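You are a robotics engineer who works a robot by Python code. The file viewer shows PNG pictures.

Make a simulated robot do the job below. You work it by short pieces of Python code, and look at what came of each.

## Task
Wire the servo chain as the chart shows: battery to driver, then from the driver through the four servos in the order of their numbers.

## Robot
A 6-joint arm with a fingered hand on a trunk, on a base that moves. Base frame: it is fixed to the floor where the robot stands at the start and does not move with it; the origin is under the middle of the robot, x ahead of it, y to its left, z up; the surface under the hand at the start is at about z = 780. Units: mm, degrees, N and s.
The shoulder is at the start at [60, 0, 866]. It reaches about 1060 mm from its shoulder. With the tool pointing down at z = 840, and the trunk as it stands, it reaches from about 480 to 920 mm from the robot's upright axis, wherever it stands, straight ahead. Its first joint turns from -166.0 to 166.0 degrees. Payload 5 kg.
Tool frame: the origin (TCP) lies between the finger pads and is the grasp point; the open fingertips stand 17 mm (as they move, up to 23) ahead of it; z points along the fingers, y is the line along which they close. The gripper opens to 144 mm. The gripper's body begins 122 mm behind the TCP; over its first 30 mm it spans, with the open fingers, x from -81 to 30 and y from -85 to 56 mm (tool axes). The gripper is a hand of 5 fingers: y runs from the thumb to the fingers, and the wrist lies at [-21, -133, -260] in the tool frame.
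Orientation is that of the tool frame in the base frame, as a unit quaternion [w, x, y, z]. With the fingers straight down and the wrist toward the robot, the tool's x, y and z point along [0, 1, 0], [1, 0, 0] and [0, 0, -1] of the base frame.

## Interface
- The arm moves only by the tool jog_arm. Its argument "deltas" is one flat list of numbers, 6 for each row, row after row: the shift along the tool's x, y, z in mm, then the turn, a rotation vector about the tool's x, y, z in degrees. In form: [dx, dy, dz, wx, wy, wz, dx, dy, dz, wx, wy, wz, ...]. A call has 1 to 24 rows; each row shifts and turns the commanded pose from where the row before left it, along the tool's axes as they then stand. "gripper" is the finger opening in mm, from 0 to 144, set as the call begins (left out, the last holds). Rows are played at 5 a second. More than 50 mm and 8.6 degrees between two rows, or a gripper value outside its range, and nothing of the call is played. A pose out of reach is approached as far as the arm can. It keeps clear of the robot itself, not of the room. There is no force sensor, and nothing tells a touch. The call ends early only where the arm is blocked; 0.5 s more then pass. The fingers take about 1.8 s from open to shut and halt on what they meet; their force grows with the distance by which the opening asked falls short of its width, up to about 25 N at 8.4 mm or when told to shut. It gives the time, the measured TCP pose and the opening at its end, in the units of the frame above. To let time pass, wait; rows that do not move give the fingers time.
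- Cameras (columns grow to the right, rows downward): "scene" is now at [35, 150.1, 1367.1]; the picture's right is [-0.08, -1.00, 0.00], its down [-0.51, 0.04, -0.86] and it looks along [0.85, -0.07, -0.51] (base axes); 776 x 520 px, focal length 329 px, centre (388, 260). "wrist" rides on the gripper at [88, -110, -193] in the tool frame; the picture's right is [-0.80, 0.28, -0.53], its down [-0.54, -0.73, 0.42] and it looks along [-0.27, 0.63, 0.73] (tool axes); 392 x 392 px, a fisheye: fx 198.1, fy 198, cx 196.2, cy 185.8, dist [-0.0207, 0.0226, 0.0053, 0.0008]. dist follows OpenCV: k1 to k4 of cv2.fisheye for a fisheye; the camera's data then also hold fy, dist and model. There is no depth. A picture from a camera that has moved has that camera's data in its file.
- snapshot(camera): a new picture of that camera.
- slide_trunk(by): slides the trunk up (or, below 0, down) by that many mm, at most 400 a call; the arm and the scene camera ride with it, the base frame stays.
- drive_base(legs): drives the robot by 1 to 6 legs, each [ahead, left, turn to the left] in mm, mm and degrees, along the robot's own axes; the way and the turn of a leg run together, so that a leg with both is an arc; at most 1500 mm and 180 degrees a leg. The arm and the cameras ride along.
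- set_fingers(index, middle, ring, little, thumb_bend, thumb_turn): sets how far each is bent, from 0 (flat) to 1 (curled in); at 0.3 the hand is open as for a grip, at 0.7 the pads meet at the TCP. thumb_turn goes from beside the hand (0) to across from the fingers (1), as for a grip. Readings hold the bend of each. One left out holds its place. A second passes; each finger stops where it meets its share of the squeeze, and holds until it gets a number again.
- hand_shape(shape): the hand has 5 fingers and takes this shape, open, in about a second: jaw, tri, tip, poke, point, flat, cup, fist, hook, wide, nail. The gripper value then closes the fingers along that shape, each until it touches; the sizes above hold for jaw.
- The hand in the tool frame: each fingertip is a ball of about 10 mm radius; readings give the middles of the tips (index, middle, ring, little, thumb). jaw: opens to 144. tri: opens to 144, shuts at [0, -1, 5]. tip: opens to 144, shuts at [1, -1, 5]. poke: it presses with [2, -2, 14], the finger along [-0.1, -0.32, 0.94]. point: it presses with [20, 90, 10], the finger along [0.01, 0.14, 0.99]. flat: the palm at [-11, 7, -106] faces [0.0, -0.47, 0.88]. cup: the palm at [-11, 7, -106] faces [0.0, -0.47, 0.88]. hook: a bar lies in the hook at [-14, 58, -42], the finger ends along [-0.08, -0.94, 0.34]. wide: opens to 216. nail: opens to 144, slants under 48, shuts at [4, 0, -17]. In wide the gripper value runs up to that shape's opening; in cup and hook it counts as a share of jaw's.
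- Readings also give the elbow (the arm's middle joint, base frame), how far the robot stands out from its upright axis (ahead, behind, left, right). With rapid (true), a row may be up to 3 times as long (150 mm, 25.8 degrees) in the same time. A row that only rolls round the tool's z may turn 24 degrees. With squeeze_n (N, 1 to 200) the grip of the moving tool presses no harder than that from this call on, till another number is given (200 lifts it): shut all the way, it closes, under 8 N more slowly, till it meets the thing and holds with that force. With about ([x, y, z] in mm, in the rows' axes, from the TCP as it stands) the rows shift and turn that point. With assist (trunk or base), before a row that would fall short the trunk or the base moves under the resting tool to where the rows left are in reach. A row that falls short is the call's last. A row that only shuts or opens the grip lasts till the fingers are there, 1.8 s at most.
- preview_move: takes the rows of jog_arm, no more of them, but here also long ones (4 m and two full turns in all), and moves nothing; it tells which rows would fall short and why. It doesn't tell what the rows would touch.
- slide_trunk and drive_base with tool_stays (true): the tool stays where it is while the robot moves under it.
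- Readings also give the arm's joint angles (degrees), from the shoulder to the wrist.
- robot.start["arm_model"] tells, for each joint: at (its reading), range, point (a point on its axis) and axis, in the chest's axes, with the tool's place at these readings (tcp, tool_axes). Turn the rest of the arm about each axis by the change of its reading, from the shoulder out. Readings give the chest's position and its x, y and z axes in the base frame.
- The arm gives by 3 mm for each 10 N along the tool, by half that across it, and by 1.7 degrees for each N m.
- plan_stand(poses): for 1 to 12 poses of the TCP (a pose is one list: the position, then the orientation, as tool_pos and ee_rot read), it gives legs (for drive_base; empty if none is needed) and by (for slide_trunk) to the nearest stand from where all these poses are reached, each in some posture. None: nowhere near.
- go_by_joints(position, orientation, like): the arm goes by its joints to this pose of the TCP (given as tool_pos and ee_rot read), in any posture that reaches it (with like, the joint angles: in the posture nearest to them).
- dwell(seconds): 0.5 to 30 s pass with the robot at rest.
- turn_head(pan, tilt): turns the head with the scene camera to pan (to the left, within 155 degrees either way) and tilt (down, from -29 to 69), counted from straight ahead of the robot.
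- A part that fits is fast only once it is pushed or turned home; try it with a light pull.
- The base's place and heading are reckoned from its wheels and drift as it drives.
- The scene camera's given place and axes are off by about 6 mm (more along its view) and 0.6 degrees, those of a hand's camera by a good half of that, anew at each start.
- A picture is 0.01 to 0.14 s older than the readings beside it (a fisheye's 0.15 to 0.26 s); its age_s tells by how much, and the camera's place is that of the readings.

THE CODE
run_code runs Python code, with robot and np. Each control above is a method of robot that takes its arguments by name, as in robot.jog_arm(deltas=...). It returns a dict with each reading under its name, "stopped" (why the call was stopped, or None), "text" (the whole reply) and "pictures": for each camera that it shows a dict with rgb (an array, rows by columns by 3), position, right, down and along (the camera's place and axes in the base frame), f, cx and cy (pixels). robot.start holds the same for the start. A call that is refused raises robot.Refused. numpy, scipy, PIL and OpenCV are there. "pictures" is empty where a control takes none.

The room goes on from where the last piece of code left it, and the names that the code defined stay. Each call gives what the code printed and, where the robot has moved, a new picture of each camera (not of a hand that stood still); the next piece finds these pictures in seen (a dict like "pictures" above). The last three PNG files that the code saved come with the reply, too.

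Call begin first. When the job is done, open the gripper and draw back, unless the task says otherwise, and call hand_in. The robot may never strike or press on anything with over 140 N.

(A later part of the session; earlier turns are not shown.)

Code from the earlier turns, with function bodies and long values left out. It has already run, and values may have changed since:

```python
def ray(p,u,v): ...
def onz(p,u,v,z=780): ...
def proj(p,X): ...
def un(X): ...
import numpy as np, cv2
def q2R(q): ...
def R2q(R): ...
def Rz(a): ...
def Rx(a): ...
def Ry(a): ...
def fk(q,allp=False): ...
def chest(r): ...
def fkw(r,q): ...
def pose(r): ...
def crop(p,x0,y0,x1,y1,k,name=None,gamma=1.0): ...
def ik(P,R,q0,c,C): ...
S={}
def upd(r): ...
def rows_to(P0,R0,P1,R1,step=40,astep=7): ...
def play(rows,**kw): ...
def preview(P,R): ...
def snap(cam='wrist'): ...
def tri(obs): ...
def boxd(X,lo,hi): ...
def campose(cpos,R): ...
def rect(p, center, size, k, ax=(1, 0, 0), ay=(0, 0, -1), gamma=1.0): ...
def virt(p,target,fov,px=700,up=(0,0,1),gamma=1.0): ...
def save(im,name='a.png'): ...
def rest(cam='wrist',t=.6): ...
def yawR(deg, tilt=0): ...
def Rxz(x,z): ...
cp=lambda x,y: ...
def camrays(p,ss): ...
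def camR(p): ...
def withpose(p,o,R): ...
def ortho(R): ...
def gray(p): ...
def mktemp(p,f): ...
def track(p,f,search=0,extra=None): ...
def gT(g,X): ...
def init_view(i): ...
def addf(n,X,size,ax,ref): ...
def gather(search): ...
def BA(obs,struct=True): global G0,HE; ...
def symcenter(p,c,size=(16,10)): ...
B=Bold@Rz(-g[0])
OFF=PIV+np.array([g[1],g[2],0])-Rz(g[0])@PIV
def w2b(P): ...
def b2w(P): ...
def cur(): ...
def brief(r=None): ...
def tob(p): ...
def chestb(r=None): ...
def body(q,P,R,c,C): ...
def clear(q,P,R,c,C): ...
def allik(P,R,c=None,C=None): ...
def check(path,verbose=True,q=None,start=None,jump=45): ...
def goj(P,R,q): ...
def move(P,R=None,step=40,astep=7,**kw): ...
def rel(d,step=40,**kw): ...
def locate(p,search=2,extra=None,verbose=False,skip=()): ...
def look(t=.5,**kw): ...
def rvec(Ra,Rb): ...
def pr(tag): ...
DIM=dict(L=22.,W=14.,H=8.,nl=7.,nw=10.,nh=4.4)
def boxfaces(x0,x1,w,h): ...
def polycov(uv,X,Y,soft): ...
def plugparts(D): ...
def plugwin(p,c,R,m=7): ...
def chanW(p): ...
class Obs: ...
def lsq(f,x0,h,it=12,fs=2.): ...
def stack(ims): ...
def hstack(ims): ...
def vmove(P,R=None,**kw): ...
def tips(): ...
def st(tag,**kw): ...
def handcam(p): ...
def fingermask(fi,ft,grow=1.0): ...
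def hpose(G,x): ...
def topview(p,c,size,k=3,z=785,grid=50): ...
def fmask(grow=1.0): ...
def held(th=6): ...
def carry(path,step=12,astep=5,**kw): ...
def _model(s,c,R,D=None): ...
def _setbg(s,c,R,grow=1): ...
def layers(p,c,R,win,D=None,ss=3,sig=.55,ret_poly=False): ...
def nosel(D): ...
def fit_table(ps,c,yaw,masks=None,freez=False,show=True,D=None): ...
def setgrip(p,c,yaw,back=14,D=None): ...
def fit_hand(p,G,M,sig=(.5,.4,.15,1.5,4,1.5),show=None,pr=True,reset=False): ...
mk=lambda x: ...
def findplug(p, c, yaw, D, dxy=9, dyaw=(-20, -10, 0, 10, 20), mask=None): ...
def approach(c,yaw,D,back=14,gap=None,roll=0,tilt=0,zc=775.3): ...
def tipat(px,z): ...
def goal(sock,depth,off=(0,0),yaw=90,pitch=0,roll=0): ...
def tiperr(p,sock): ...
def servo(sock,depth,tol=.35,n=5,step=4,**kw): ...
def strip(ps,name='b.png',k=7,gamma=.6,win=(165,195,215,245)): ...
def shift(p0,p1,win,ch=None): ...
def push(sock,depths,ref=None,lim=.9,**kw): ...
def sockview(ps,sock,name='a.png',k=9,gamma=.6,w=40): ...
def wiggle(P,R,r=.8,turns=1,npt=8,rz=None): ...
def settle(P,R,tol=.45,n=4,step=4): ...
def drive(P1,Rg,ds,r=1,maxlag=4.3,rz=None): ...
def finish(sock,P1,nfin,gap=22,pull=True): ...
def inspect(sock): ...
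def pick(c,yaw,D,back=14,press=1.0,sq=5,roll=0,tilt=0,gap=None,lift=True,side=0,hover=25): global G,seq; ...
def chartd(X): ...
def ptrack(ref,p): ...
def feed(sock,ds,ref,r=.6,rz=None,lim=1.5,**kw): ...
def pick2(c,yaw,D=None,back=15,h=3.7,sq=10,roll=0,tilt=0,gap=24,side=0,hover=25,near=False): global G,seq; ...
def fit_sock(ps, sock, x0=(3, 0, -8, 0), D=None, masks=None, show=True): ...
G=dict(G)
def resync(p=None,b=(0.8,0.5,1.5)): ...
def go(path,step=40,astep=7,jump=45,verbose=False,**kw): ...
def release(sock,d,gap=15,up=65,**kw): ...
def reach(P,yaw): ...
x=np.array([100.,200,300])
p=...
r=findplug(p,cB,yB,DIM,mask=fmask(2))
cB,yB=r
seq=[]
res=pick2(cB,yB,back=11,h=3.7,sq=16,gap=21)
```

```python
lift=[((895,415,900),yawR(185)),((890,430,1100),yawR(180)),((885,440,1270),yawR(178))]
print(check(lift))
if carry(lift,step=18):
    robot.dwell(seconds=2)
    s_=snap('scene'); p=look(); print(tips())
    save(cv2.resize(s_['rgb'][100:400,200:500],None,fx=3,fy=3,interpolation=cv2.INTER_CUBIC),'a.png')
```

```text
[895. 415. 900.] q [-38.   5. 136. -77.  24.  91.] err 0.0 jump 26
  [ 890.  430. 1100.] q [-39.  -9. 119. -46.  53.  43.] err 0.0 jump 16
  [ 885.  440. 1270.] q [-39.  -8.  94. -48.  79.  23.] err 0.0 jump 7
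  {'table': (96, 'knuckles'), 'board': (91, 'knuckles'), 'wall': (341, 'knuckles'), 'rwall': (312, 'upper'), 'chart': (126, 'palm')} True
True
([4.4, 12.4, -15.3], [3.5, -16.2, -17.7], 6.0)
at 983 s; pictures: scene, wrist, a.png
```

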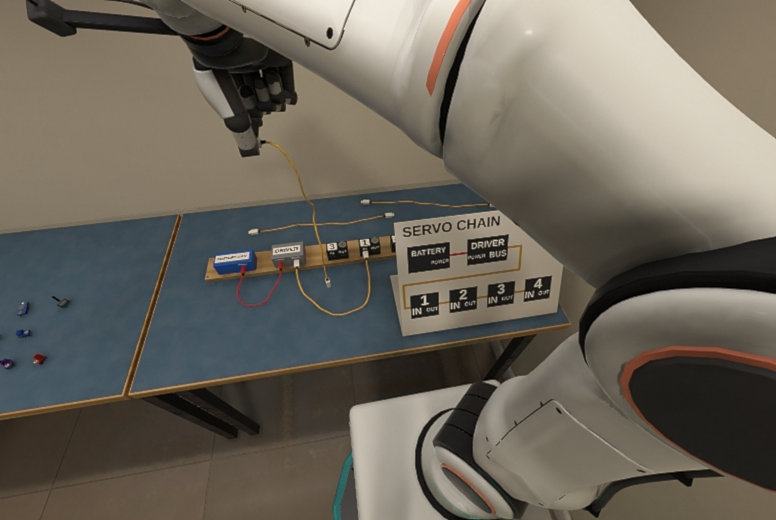

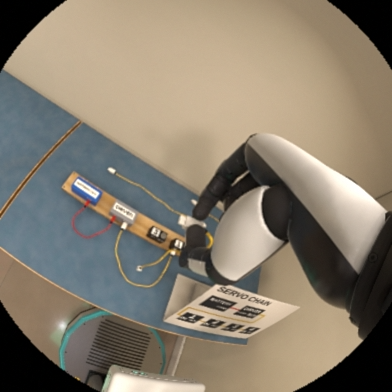

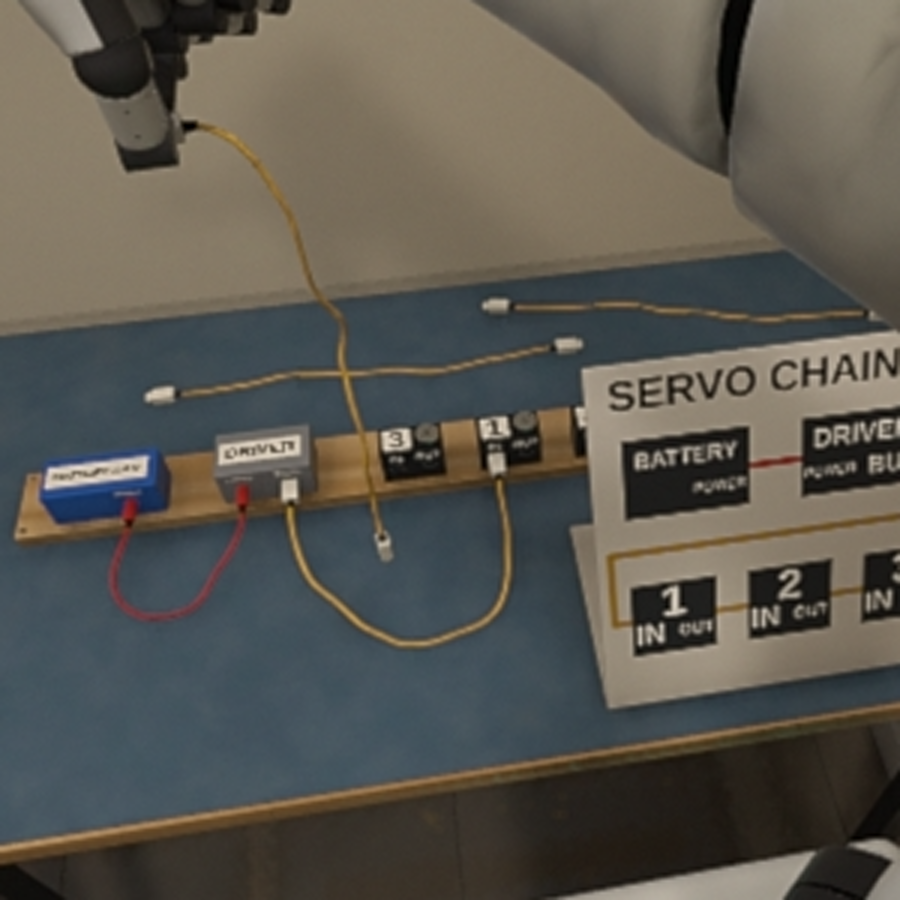

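```python
fit_hand(p,G,G['M'])
lay=[((960,370,1270),yawR(178)),((950,365,1215),yawR(178)),((890,360,1160),yawR(178)),((780,355,1040),yawR(178)),((670,352,900),yawR(178)),((615,350,810),yawR(178))]
print(check(lay))
if carry(lay[:1],step=8):
    robot.dwell(seconds=2)
    if carry(lay[1:],step=12):
        seq=[]; p=st('low'); S['bias']=p['Pv']-S['cmd'][0]; fit_hand(p,G,G['M'])
        s_=snap('scene')
        save(topview(s_,(850,420),(700,320),k=1.8),'a.png')
```

```text
hand [ 0.04  0.3   0.08 -0.63  0.81 -0.94] tip [23.28 -2.64 -2.61] px [179.77 218.85] [184.97 221.53] rms 15.3 con 119
  [ 960.  370. 1270.] q [-37. -24. 108. -47.  80.  19.] err 0.0 jump 8
  [ 950.  365. 1215.] q [-39. -25. 116. -47.  73.  28.] err 0.0 jump 8
  [ 890.  360. 1160.] q [-47. -19. 119. -51.  69.  43.] err 0.0 jump 8
  [ 780.  355. 1040.] q [-58.  -0. 118. -59.  59.  70.] err 0.0 jump 7
  [670. 352. 900.] q [-65.  25. 107. -66.  52.  91.] err 0.0 jump 7
  [615. 350. 810.] q [-67.  41.  97. -69.  50. 100.] err 0.0 jump 8
  {'table': (58, 'knuckles'), 'board': (134, 'knuckles'), 'wall': (377, 'knuckles'), 'rwall': (254, 'upper'), 'chart': (219, 'knuckles')} True
True
low [618.43 350.9  810.4 ] [ 0.03  0.08 -0.11] ([4.4, 12.4, -15.3], [3.5, -16.2, -17.7], 6.0)
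  hand [-0.09  0.57 -0.02  0.17  5.07 -0.66] tip [23.06 -2.98 -1.17] px [179.25 219.55] [184.63 222.06] rms 5.0 con 127
at 1002 s; pictures: scene, wrist, a.png
```

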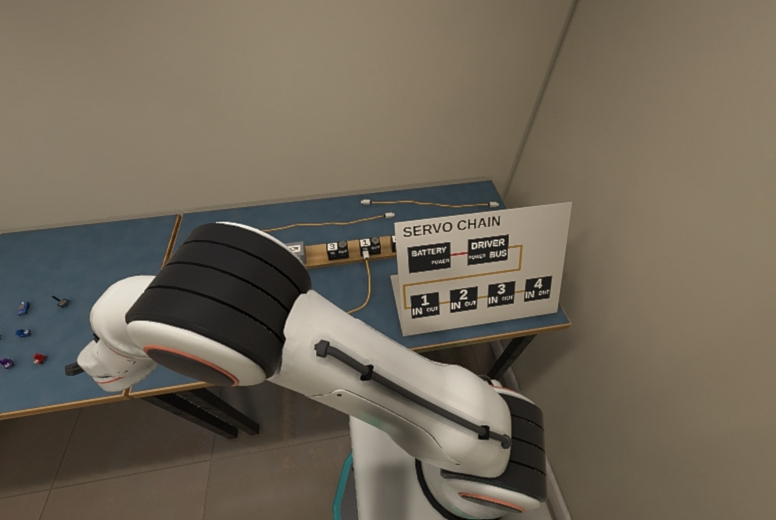

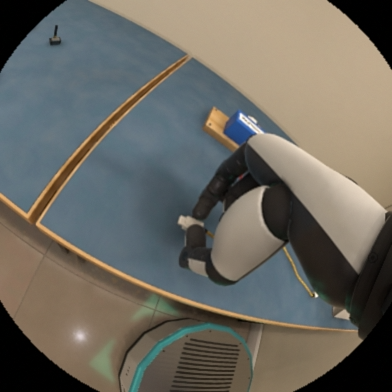

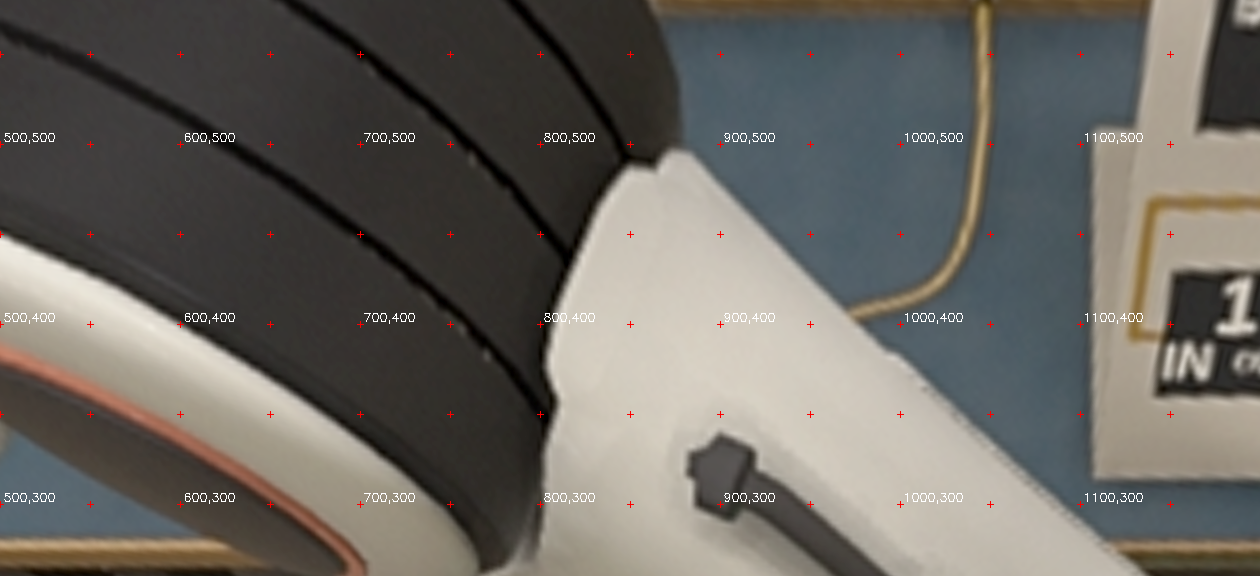

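```python
vmove((590,350,795),step=8); vmove((590,350,781.5),step=3)
play([[0]*6],gripper=24)
rel([0,0,14],step=4)
seq=[]; p=st('open'); S['bias']=p['Pv']-S['cmd'][0]
r=findplug(p,(574,349,783.1),182,DIM,mask=fmask(2)); print(r)
strip(seq,'a.png',k=9)
save(topview(p,(800,400),(600,300),k=2),'b.png')
```

```text
open [588.77 351.18 795.12] [ 0.09  0.02 -0.06] ([3.0, 22.8, -15.5], [2.5, -23.2, -18.3], 24.6)
coarse [  0.86 570.   347.5  202.  ]
fit [572.83 349.04 783.1  187.2 ] rms 5.0
(array([572.83057908, 349.0406497 , 783.1002757 ]), np.float64(187.20083028077653))
at 1008 s; pictures: scene, wrist, a.png, b.png
```

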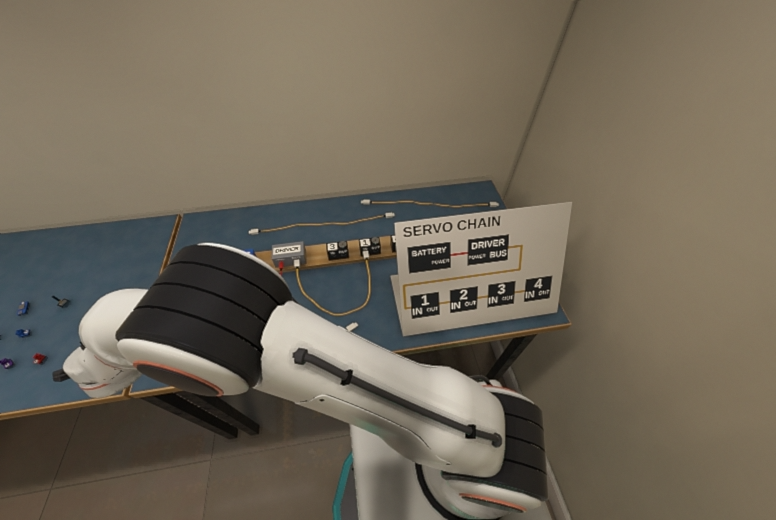

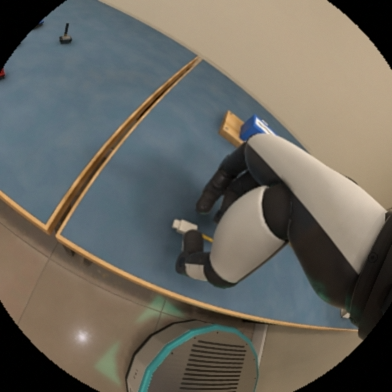

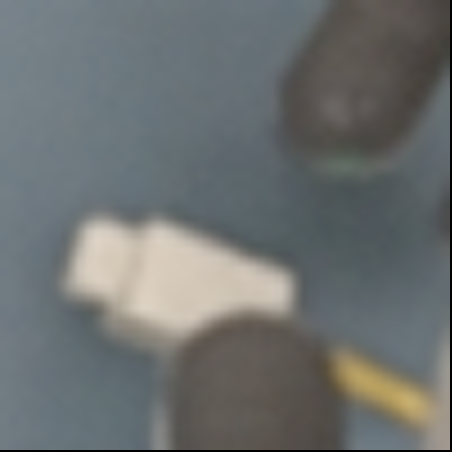

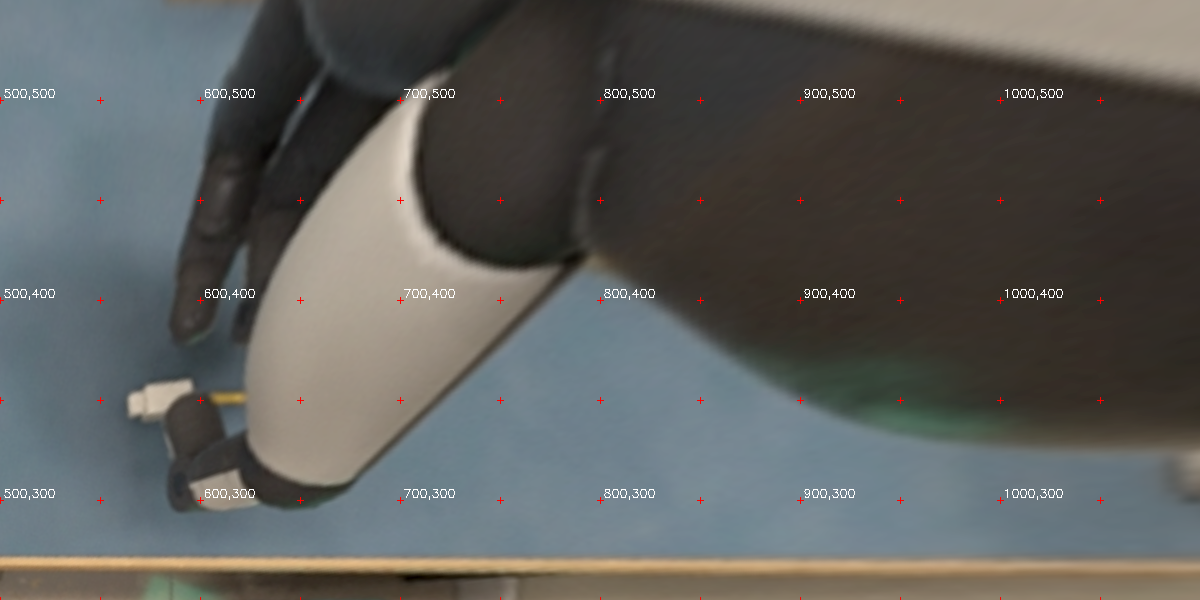

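```python
cB,yB=r
seq=[]
res=pick2(cB,yB,back=14.5,h=3.7,sq=15,gap=24)
print(res); brief()
print(G['c'],G['R'].round(3))
strip(seq[-5:],'a.png')
```

```text
pre [592.27 352.54 787.82] [ 0.11 -0.06 -0.19] ([3.0, 22.8, -15.5], [2.5, -23.2, -18.3], 24.6)
fit [573.6  347.77 783.1  187.64] rms 5.9
down [-1.11  0.48  0.33] 0
fit [572.43 349.18 783.1  188.29] rms 6.0
shut [592.43 352.01 779.66] [-0.05 -0.11 -0.06] ([4.5, 12.8, -15.0], [3.0, -15.7, -17.8], 6.6)
fit [571.72 347.99 783.1  190.5 ] rms 6.1
grip [21.05 -1.25 -3.48] yaw in hand -2.9
  hand [-0.08 -0.17  0.08 -2.86  3.46 -0.98] tip [27.96 -1.04 -2.29] px [176.72 215.71] [182.01 218.53] rms 5.1 con 131
up [592.52 351.62 783.61] [-0.04 -0.05 -0.01] ([4.5, 12.8, -15.0], [3.0, -15.7, -17.8], 6.6)
  hand [ 0.12  0.26 -0.   -2.83  3.79 -0.66] tip [28.12 -1.59 -2.07] px [176.35 216.09] [181.67 218.87] rms 4.2 con 120
up [592.   352.45 796.34] [ 0.03 -0.05 -0.12] ([4.5, 12.8, -15.0], [3.0, -15.7, -17.8], 6.6)
  hand [ 0.27  0.35 -0.01 -2.    3.33 -0.39] tip [28.26 -1.81 -2.23] px [176.24 216.14] [181.56 218.9 ] rms 4.2 con 120
True
t 1021.0 P [591.2 351.6 797.1] q [-66.5, 42.0, 0.0, 97.0, -71.5, 42.4, 97.4] gap 6.6 stop None
[21.05212218 -1.25473197 -3.48054759] [[ 0.999 -0.051 -0.002]
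 [-0.051 -0.999 -0.001]
 [-0.002  0.001 -1.   ]]
at 1021 s; pictures: scene, wrist, a.png
```

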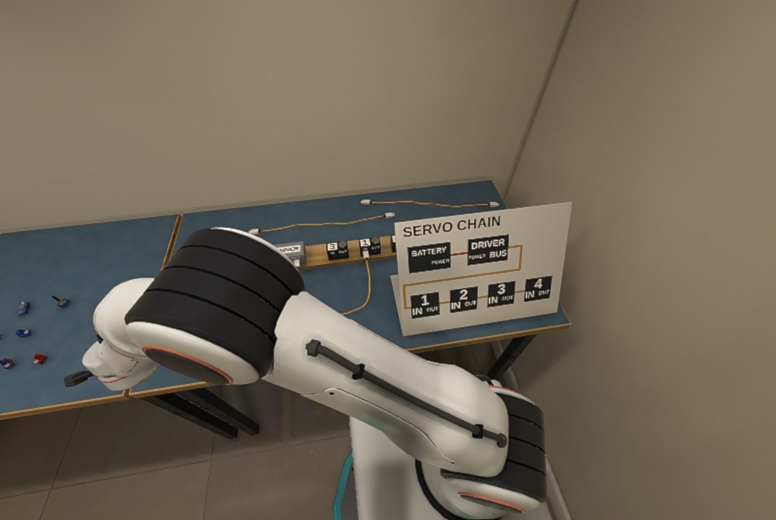

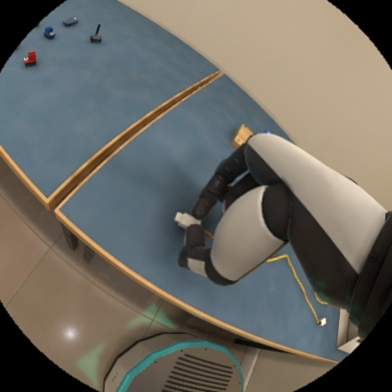

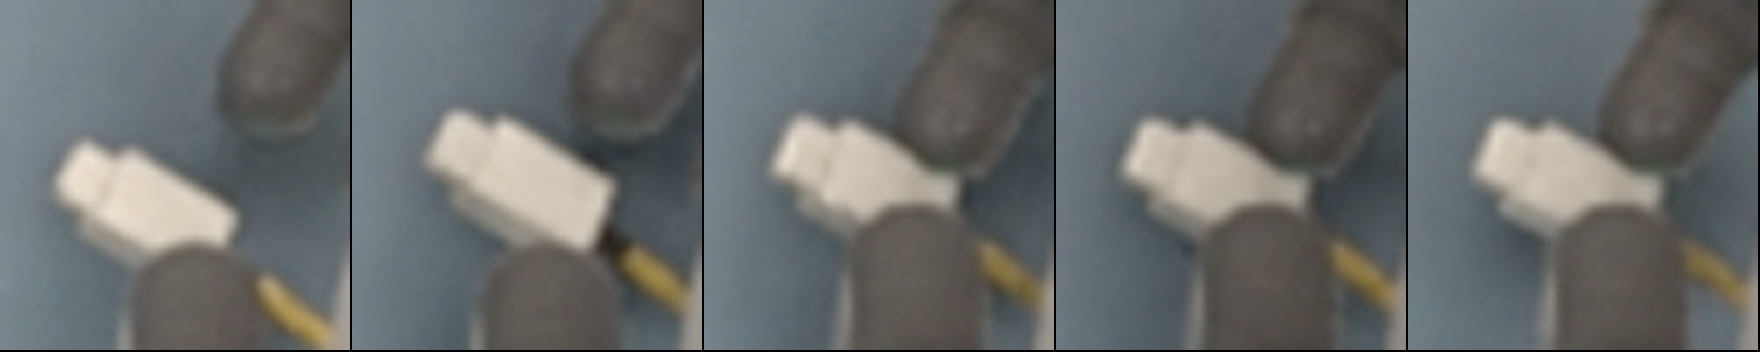

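```python
px0=G['px'].copy(); z0=G['c'][2]; R0g=G['R'].copy()
lift=[((620,348,900),yawR(182)),((680,342,1060),yawR(178)),((720,335,1160),yawR(175))]
turn=[((764,420,1165),yawR(140)),((860,478,1165),yawR(115)),((952,446,1160),yawR(100)),((992,386,1115),yawR(100))]
print(check(lift+turn))
if carry(lift,step=18):
    p=look(); s_=snap('scene')
    save(stack([topview(p,(850,400),(500,260),k=2),topview(s_,(850,400),(500,260),k=2)]),'a.png')
```

```text
[620. 348. 900.] q [-67.  29. 100. -64.  52.  86.] err 0.0 jump 6
  [ 680.  342. 1060.] q [-65.  11. 102. -60.  69.  68.] err 0.0 jump 5
  [ 720.  335. 1160.] q [-64.   3.  98. -61.  82.  56.] err 0.0 jump 7
  [ 764.  420. 1165.] q [-56.  16.  81. -71. 107.  65.] err 0.0 jump 7
  [ 860.  478. 1165.] q [-45.  20.  76. -76. 121.  68.] err 0.0 jump 5
  [ 952.  446. 1160.] q [-39.  11.  88. -75. 124.  76.] err 0.0 jump 7
  [ 992.  386. 1115.] q [-40.   0. 107. -69. 114.  86.] err 0.0 jump 10
  {'table': (96, 'knuckles'), 'board': (144, 'knuckles'), 'wall': (317, 'cam'), 'rwall': (329, 'upper'), 'chart': (134, 'knuckles')} True
True
LOST 0.0
at 1027 s; pictures: scene, wrist
```

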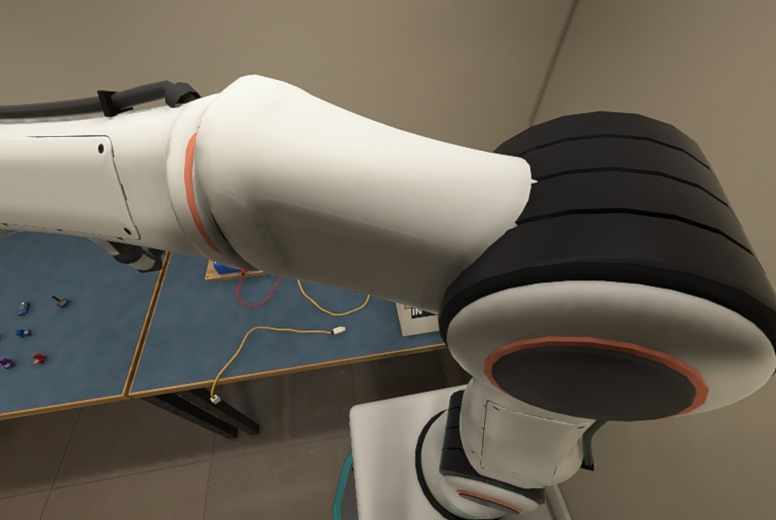

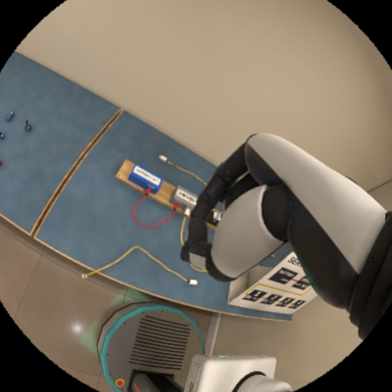

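```python
s1=snap('scene'); upd(robot.dwell(seconds=1.5)); s2=snap('scene'); p=look()
save(stack([topview(p,(830,360),(500,300),k=2),topview(s2,(830,360),(500,300),k=2)]),'a.png')
save(hstack([cv2.resize(s['rgb'][300:420,180:360],None,fx=4,fy=4,interpolation=cv2.INTER_CUBIC) for s in (s1,s2)]),'b.png')
```

```text
at 1030 s; pictures: scene, wrist, a.png, b.png
```

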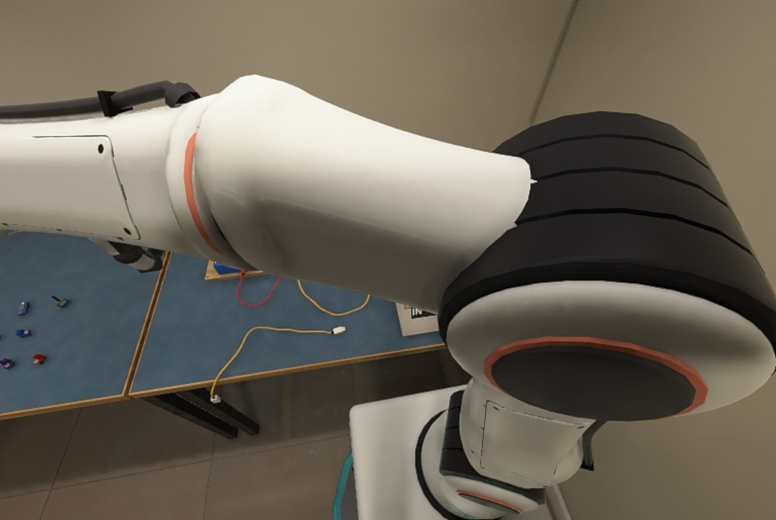

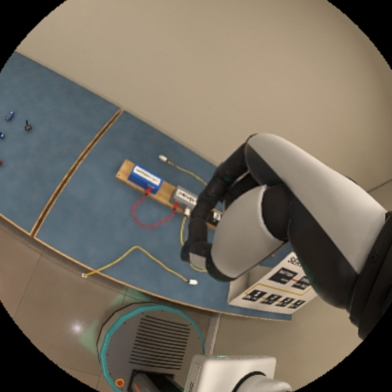

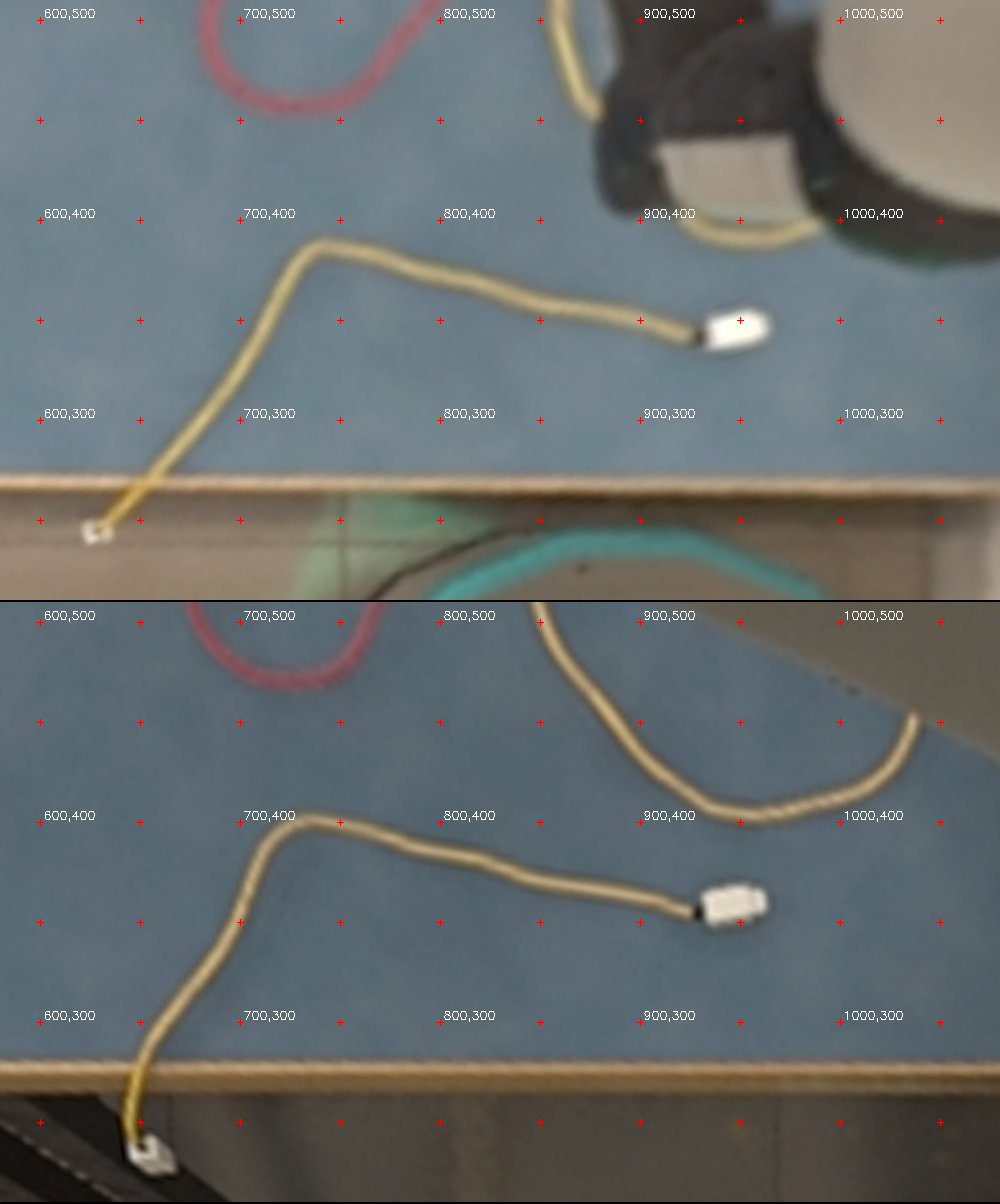

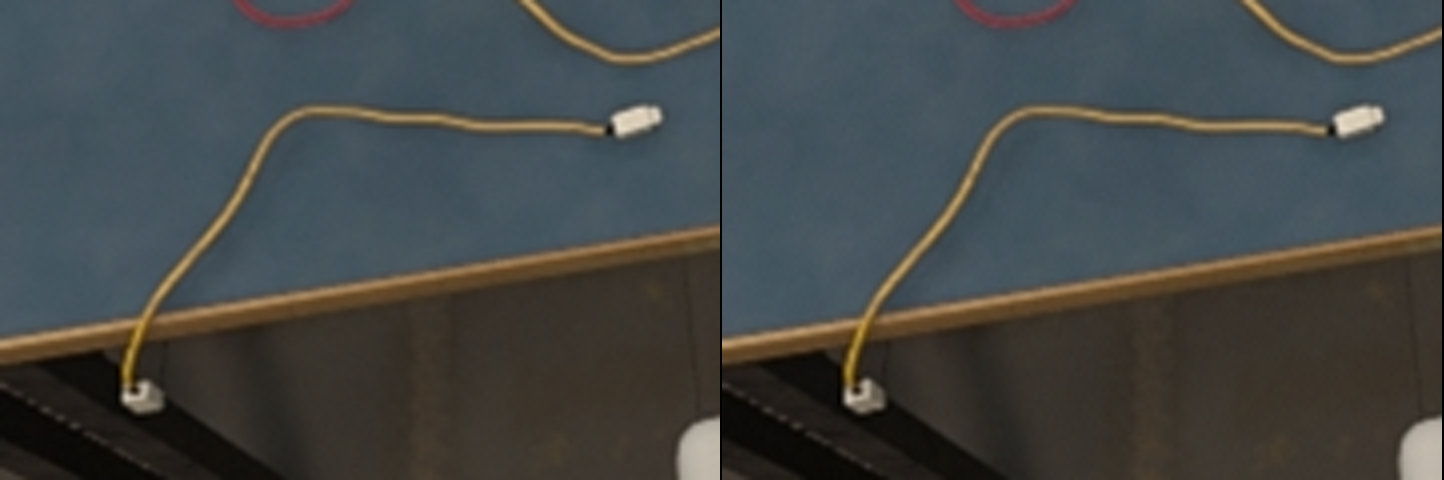

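```python
for y in [10,20,30]:
    print(y,[q.round(0) for q in allik(np.array([940,345,779.]),yawR(y))])
path=[((800,400,1050),yawR(130)),((900,400,950),yawR(80)),((940,360,860),yawR(40)),((940,345,820),yawR(10)),((940,345,779),yawR(10))]
print(check(path))
```

```text
10 [array([ -28.,   41.,    0.,  103., -143.,  -86.,   36.]), array([-28.,  41.,   0., 103., -13.,  86., 166.])]
20 [array([ -31.,   41.,    0.,  102., -148.,  -87.,   32.]), array([-31.,  41.,   0., 102., -18.,  87., 161.])]
30 [array([ -33.,   41.,    0.,  102., -152.,  -87.,   28.]), array([-33.,  41.,   0., 102., -23.,  87., 157.])]
  [ 800.  400. 1050.] q [-56.  16.  96. -65.  97.  87.] err 0.0 jump 7
  [900. 400. 950.] q [-44.  27.  97. -55. 107. 117.] err 0.0 jump 5
  [940. 360. 860.] q [-35.  33. 101. -33.  99. 146.] err 0.0 jump 6
  [940. 345. 820.] q [-28.  36. 103. -16.  91. 165.] err 0.0 jump 6
  [940. 345. 779.] q [-28.  41. 103. -13.  86. 166.] err 0.0 jump 5
  {'table': (27, 'knuckles'), 'board': (122, 'palm'), 'wall': (320, 'cam'), 'rwall': (327, 'upper'), 'chart': (72, 'cam')} True
True
at 1030 s; pictures: none, as the robot has not moved
```

```python
seq=[]
play([[0]*6],gripper=24)
if go([((800,400,1050),yawR(130)),((900,400,950),yawR(80)),((930,370,870),yawR(40)),((925,350,830),yawR(14))]):
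    p=st('h'); print(p['nf']); S['bias']=p['Pv']-S['cmd'][0]
    r=findplug(p,(955,347,783.1),10,DIM,mask=fmask(2)); print(r)
    save(topview(p,(930,370),(200,160),k=4),'a.png')
```

```text
h [926.66 351.52 832.11] [ 0.02  0.14 -0.15] ([3.7, 23.0, -15.2], [3.6, -23.7, -17.7], 24.8)
0
coarse [  0.96 959.5  346.5   10.  ]
fit [959.35 347.35 783.1   10.21] rms 4.9
(array([959.35314809, 347.35441844, 783.10030174]), np.float64(10.205070347735653))
at 1039 s; pictures: scene, wrist, a.png
```

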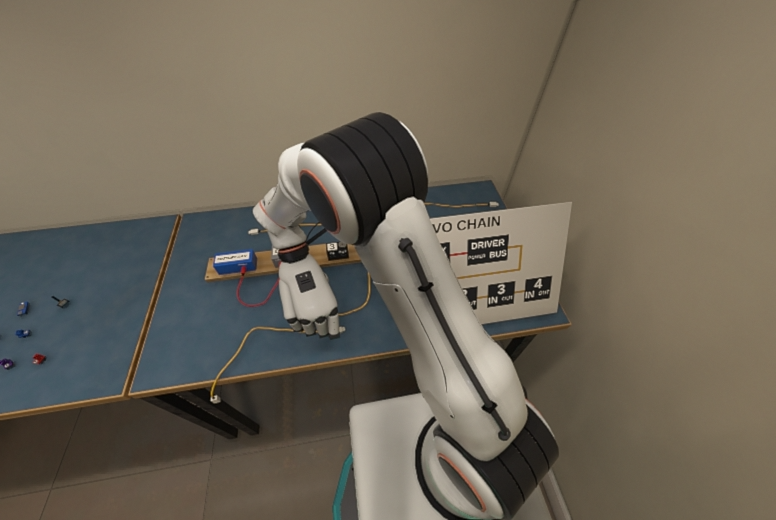

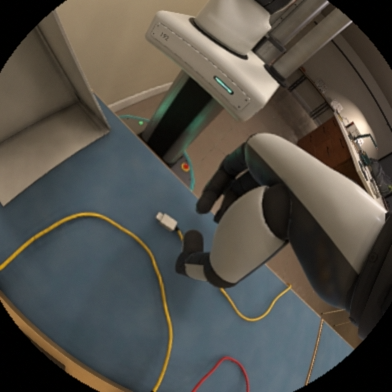

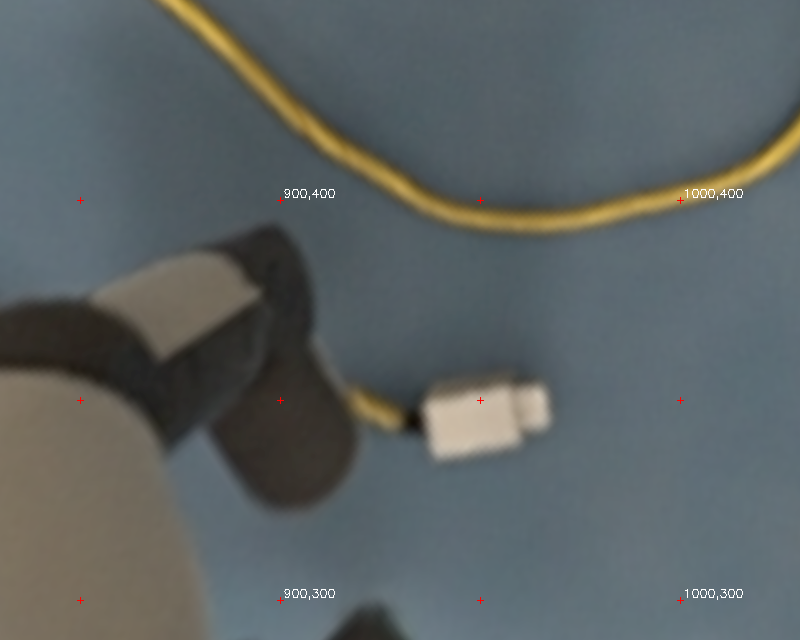

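```python
cB,yB=r
seq=[]
res=pick2(cB,yB,back=11,h=3.2,sq=14,gap=24)
print(res); brief()
print(G['c'],G['R'].round(3))
strip(seq[-5:],'a.png')
```

```text
pre [943.03 343.31 786.2 ] [-0.15 -0.11 -0.18] ([3.7, 23.0, -15.2], [3.0, -22.8, -17.6], 24.8)
fit [958.19 347.61 783.1   10.81] rms 3.8
down [0.54 0.59 0.68] 0
fit [958.81 348.02 783.1    9.56] rms 4.6
shut [942.19 344.01 779.61] [-0.18  0.34 -0.35] ([5.0, 13.3, -15.3], [2.6, -17.2, -18.3], 6.6)
fit [958.38 348.05 783.1   11.48] rms 5.1
grip [16.62 -1.02 -3.6 ] yaw in hand -1.0
  hand [-0.03 -0.01  0.02  0.44  0.54 -0.21] tip [23.59 -1.07 -3.49] px [180.38 217.36] [185.44 220.34] rms 4.8 con 100
up [941.68 343.01 782.36] [-0.14  0.22 -0.25] ([5.0, 13.3, -15.3], [2.5, -16.7, -18.6], 5.8)
  hand [ 0.15  0.7  -0.03  0.39  2.15  0.36] tip [23.75 -1.97 -2.94] px [179.77 218.07] [184.94 220.94] rms 5.9 con 97
up [941.76 344.08 796.96] [-0.12  0.24 -0.32] ([5.0, 13.3, -15.3], [2.5, -16.7, -18.6], 5.8)
  hand [ 0.27  1.01 -0.05  1.86  0.21  0.42] tip [23.87 -2.29 -3.53] px [179.83 218.1 ] [184.92 221.04] rms 5.3 con 86
True
t 1052.3 P [941.  343.4 796.3] q [-27.9, 38.5, 0.0, 103.8, -14.3, 87.5, 165.4] gap 5.8 stop None
[16.6216305  -1.02211585 -3.59756286] [[ 1.    -0.018 -0.007]
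 [-0.018 -1.     0.002]
 [-0.007 -0.002 -1.   ]]
at 1052 s; pictures: scene, wrist, a.png
```

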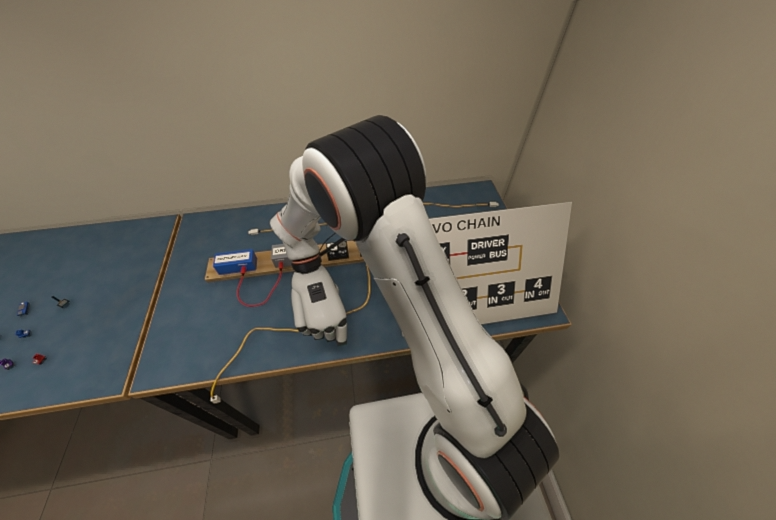

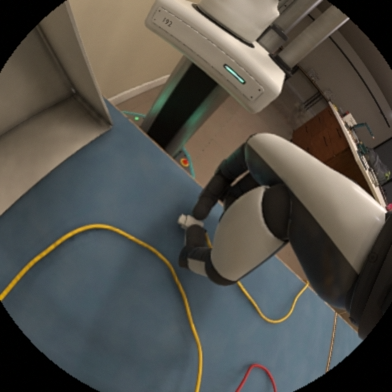

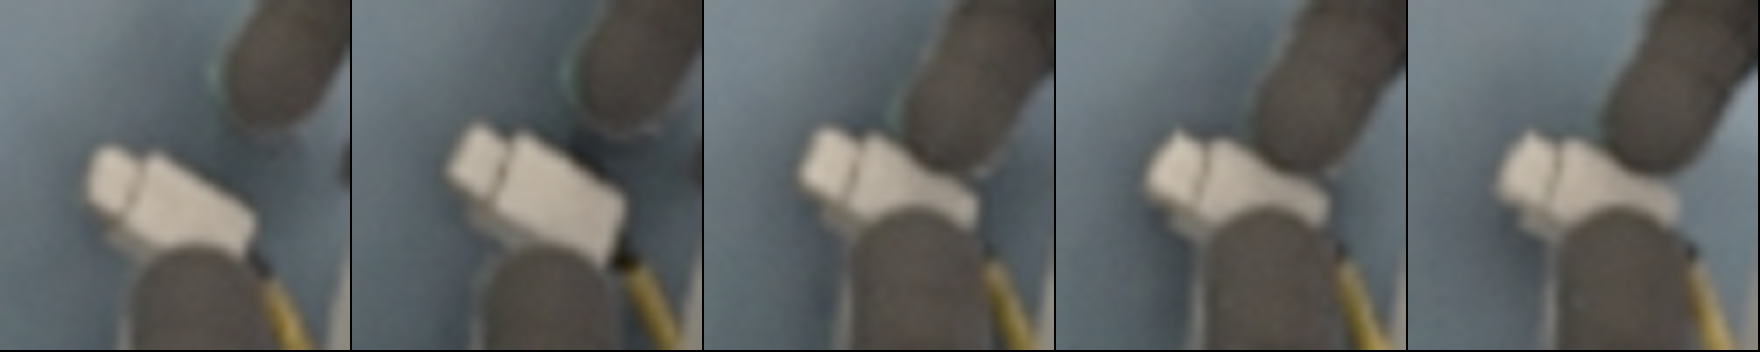

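```python
px0=G['px'].copy(); z0=G['c'][2]
lift=[((925,360,880),yawR(20)),((880,390,1020),yawR(45)),((860,410,1110),yawR(60)),((870,430,1165),yawR(70))]
print(check(lift))
if carry(lift,step=12):
    p=look(); s_=snap('scene'); fit_hand(p,G,G['M']); print(tips())
    save(stack([topview(p,(850,380),(500,300),k=2),topview(s_,(850,380),(500,300),k=2)]),'a.png')
```

```text
[925. 360. 880.] q [-31.  33.  98. -25. 103. 157.] err 0.0 jump 8
  [ 880.  390. 1020.] q [-39.  29.  82. -53. 133. 125.] err 0.0 jump 12
  [ 860.  410. 1110.] q [-42.  29.  69. -80. 158.  92.] err 0.0 jump 19
  [ 870.  430. 1165.] q [-42.  26.  66. -93. 164.  73.] err 7.0 jump 18
  {'table': (86, 'knuckles'), 'board': (160, 'palm'), 'wall': (281, 'cam'), 'rwall': (328, 'upper'), 'chart': (89, 'cam')} False
False
  {'table': (85, 'knuckles'), 'board': (160, 'palm'), 'wall': (283, 'cam'), 'rwall': (328, 'upper'), 'chart': (90, 'cam')} False
refused
at 1052 s; pictures: none, as the robot has not moved
```

```python
lift=[((925,360,880),yawR(25)),((880,390,1020),yawR(58)),((860,410,1110),yawR(80)),((865,430,1165),yawR(95))]
print(check(lift))
if carry(lift,step=12,astep=4):
    p=look(); s_=snap('scene'); fit_hand(p,G,G['M']); print(tips())
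    save(stack([topview(p,(850,380),(500,300),k=2),topview(s_,(850,380),(500,300),k=2)]),'a.png')
```

```text
[925. 360. 880.] q [-32.  33.  98. -28. 103. 154.] err 0.0 jump 8
  [ 880.  390. 1020.] q [-41.  28.  85. -57. 130. 118.] err 0.0 jump 10
  [ 860.  410. 1110.] q [-46.  24.  77. -76. 141.  89.] err 0.0 jump 14
  [ 865.  430. 1165.] q [-46.  21.  74. -83. 141.  73.] err 0.0 jump 16
  {'table': (86, 'knuckles'), 'board': (161, 'palm'), 'wall': (309, 'cam'), 'rwall': (328, 'upper'), 'chart': (95, 'cam')} True
True
  hand [ 1.43  0.77 -0.01 -2.69  2.14  1.7 ] tip [25.02 -2.46 -2.96] px [178.71 217.86] [183.95 220.63] rms 10.2 con 20
([5.3, 12.2, -15.0], [3.9, -15.6, -17.3], 5.0)
at 1062 s; pictures: scene, wrist, a.png
```

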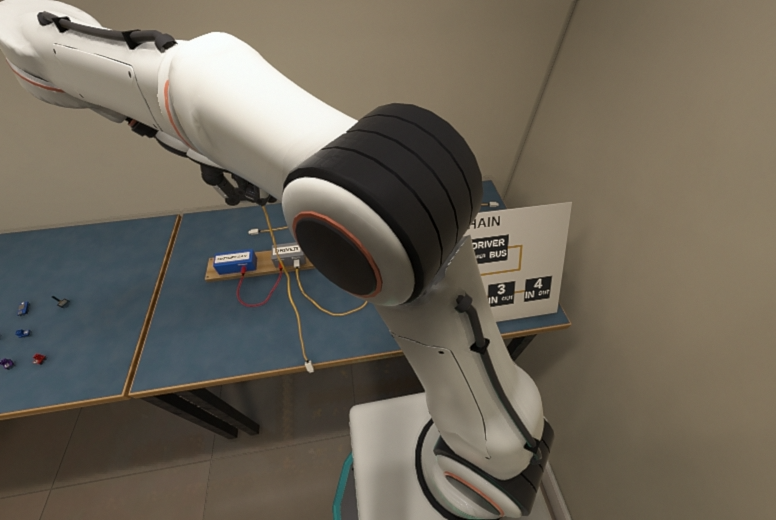

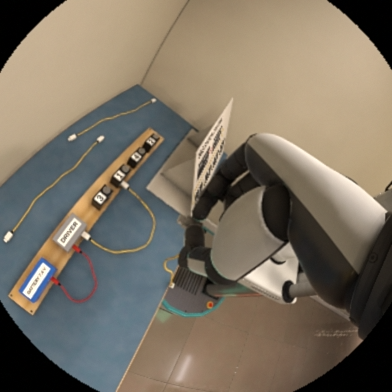

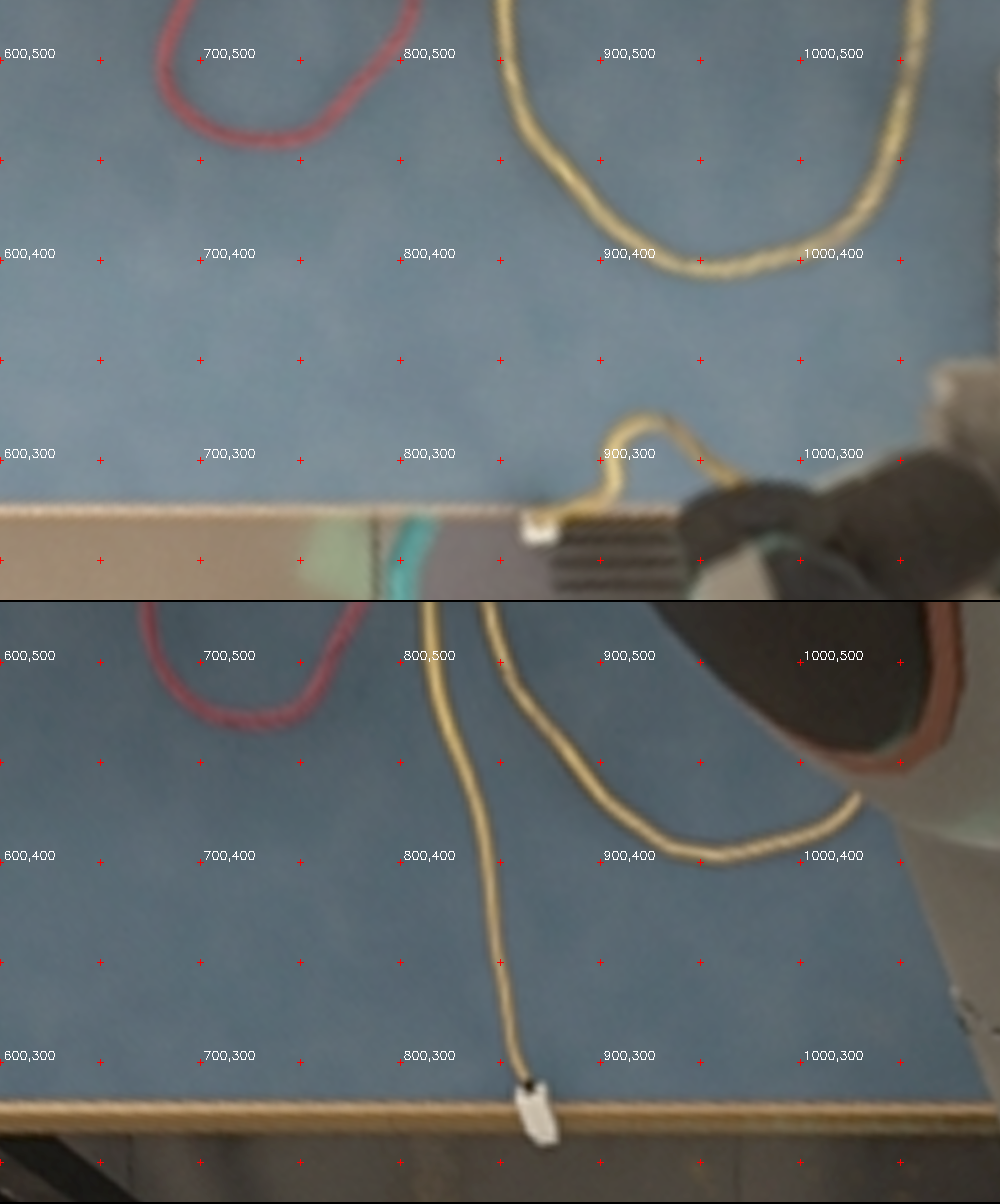

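```python
up=[((850,425,1200),yawR(100)),((830,420,1232),yawR(105))]
print(check(up))
if carry(up,step=6,astep=3):
    upd(robot.dwell(seconds=3))
    p=look(); s_=snap('scene'); print(tips())
    q=s_['rgb'][200:420,200:420]
    save(hstack([cv2.resize(q,None,fx=4,fy=4,interpolation=cv2.INTER_CUBIC),topview(p,(850,380),(300,300),k=2.9)]),'a.png')
```

```text
[ 850.  425. 1200.] q [-48.  21.  69. -89. 146.  64.] err 0.0 jump 11
  [ 830.  420. 1232.] q [-50.  22.  63. -97. 153.  53.] err 0.0 jump 11
  {'table': (340, 'upper'), 'board': (408, 'knuckles'), 'wall': (338, 'cam'), 'rwall': (328, 'upper'), 'chart': (271, 'knuckles')} True
True
([5.7, 12.4, -14.7], [4.0, -16.7, -17.0], 4.5)
at 1069 s; pictures: scene, wrist, a.png
```

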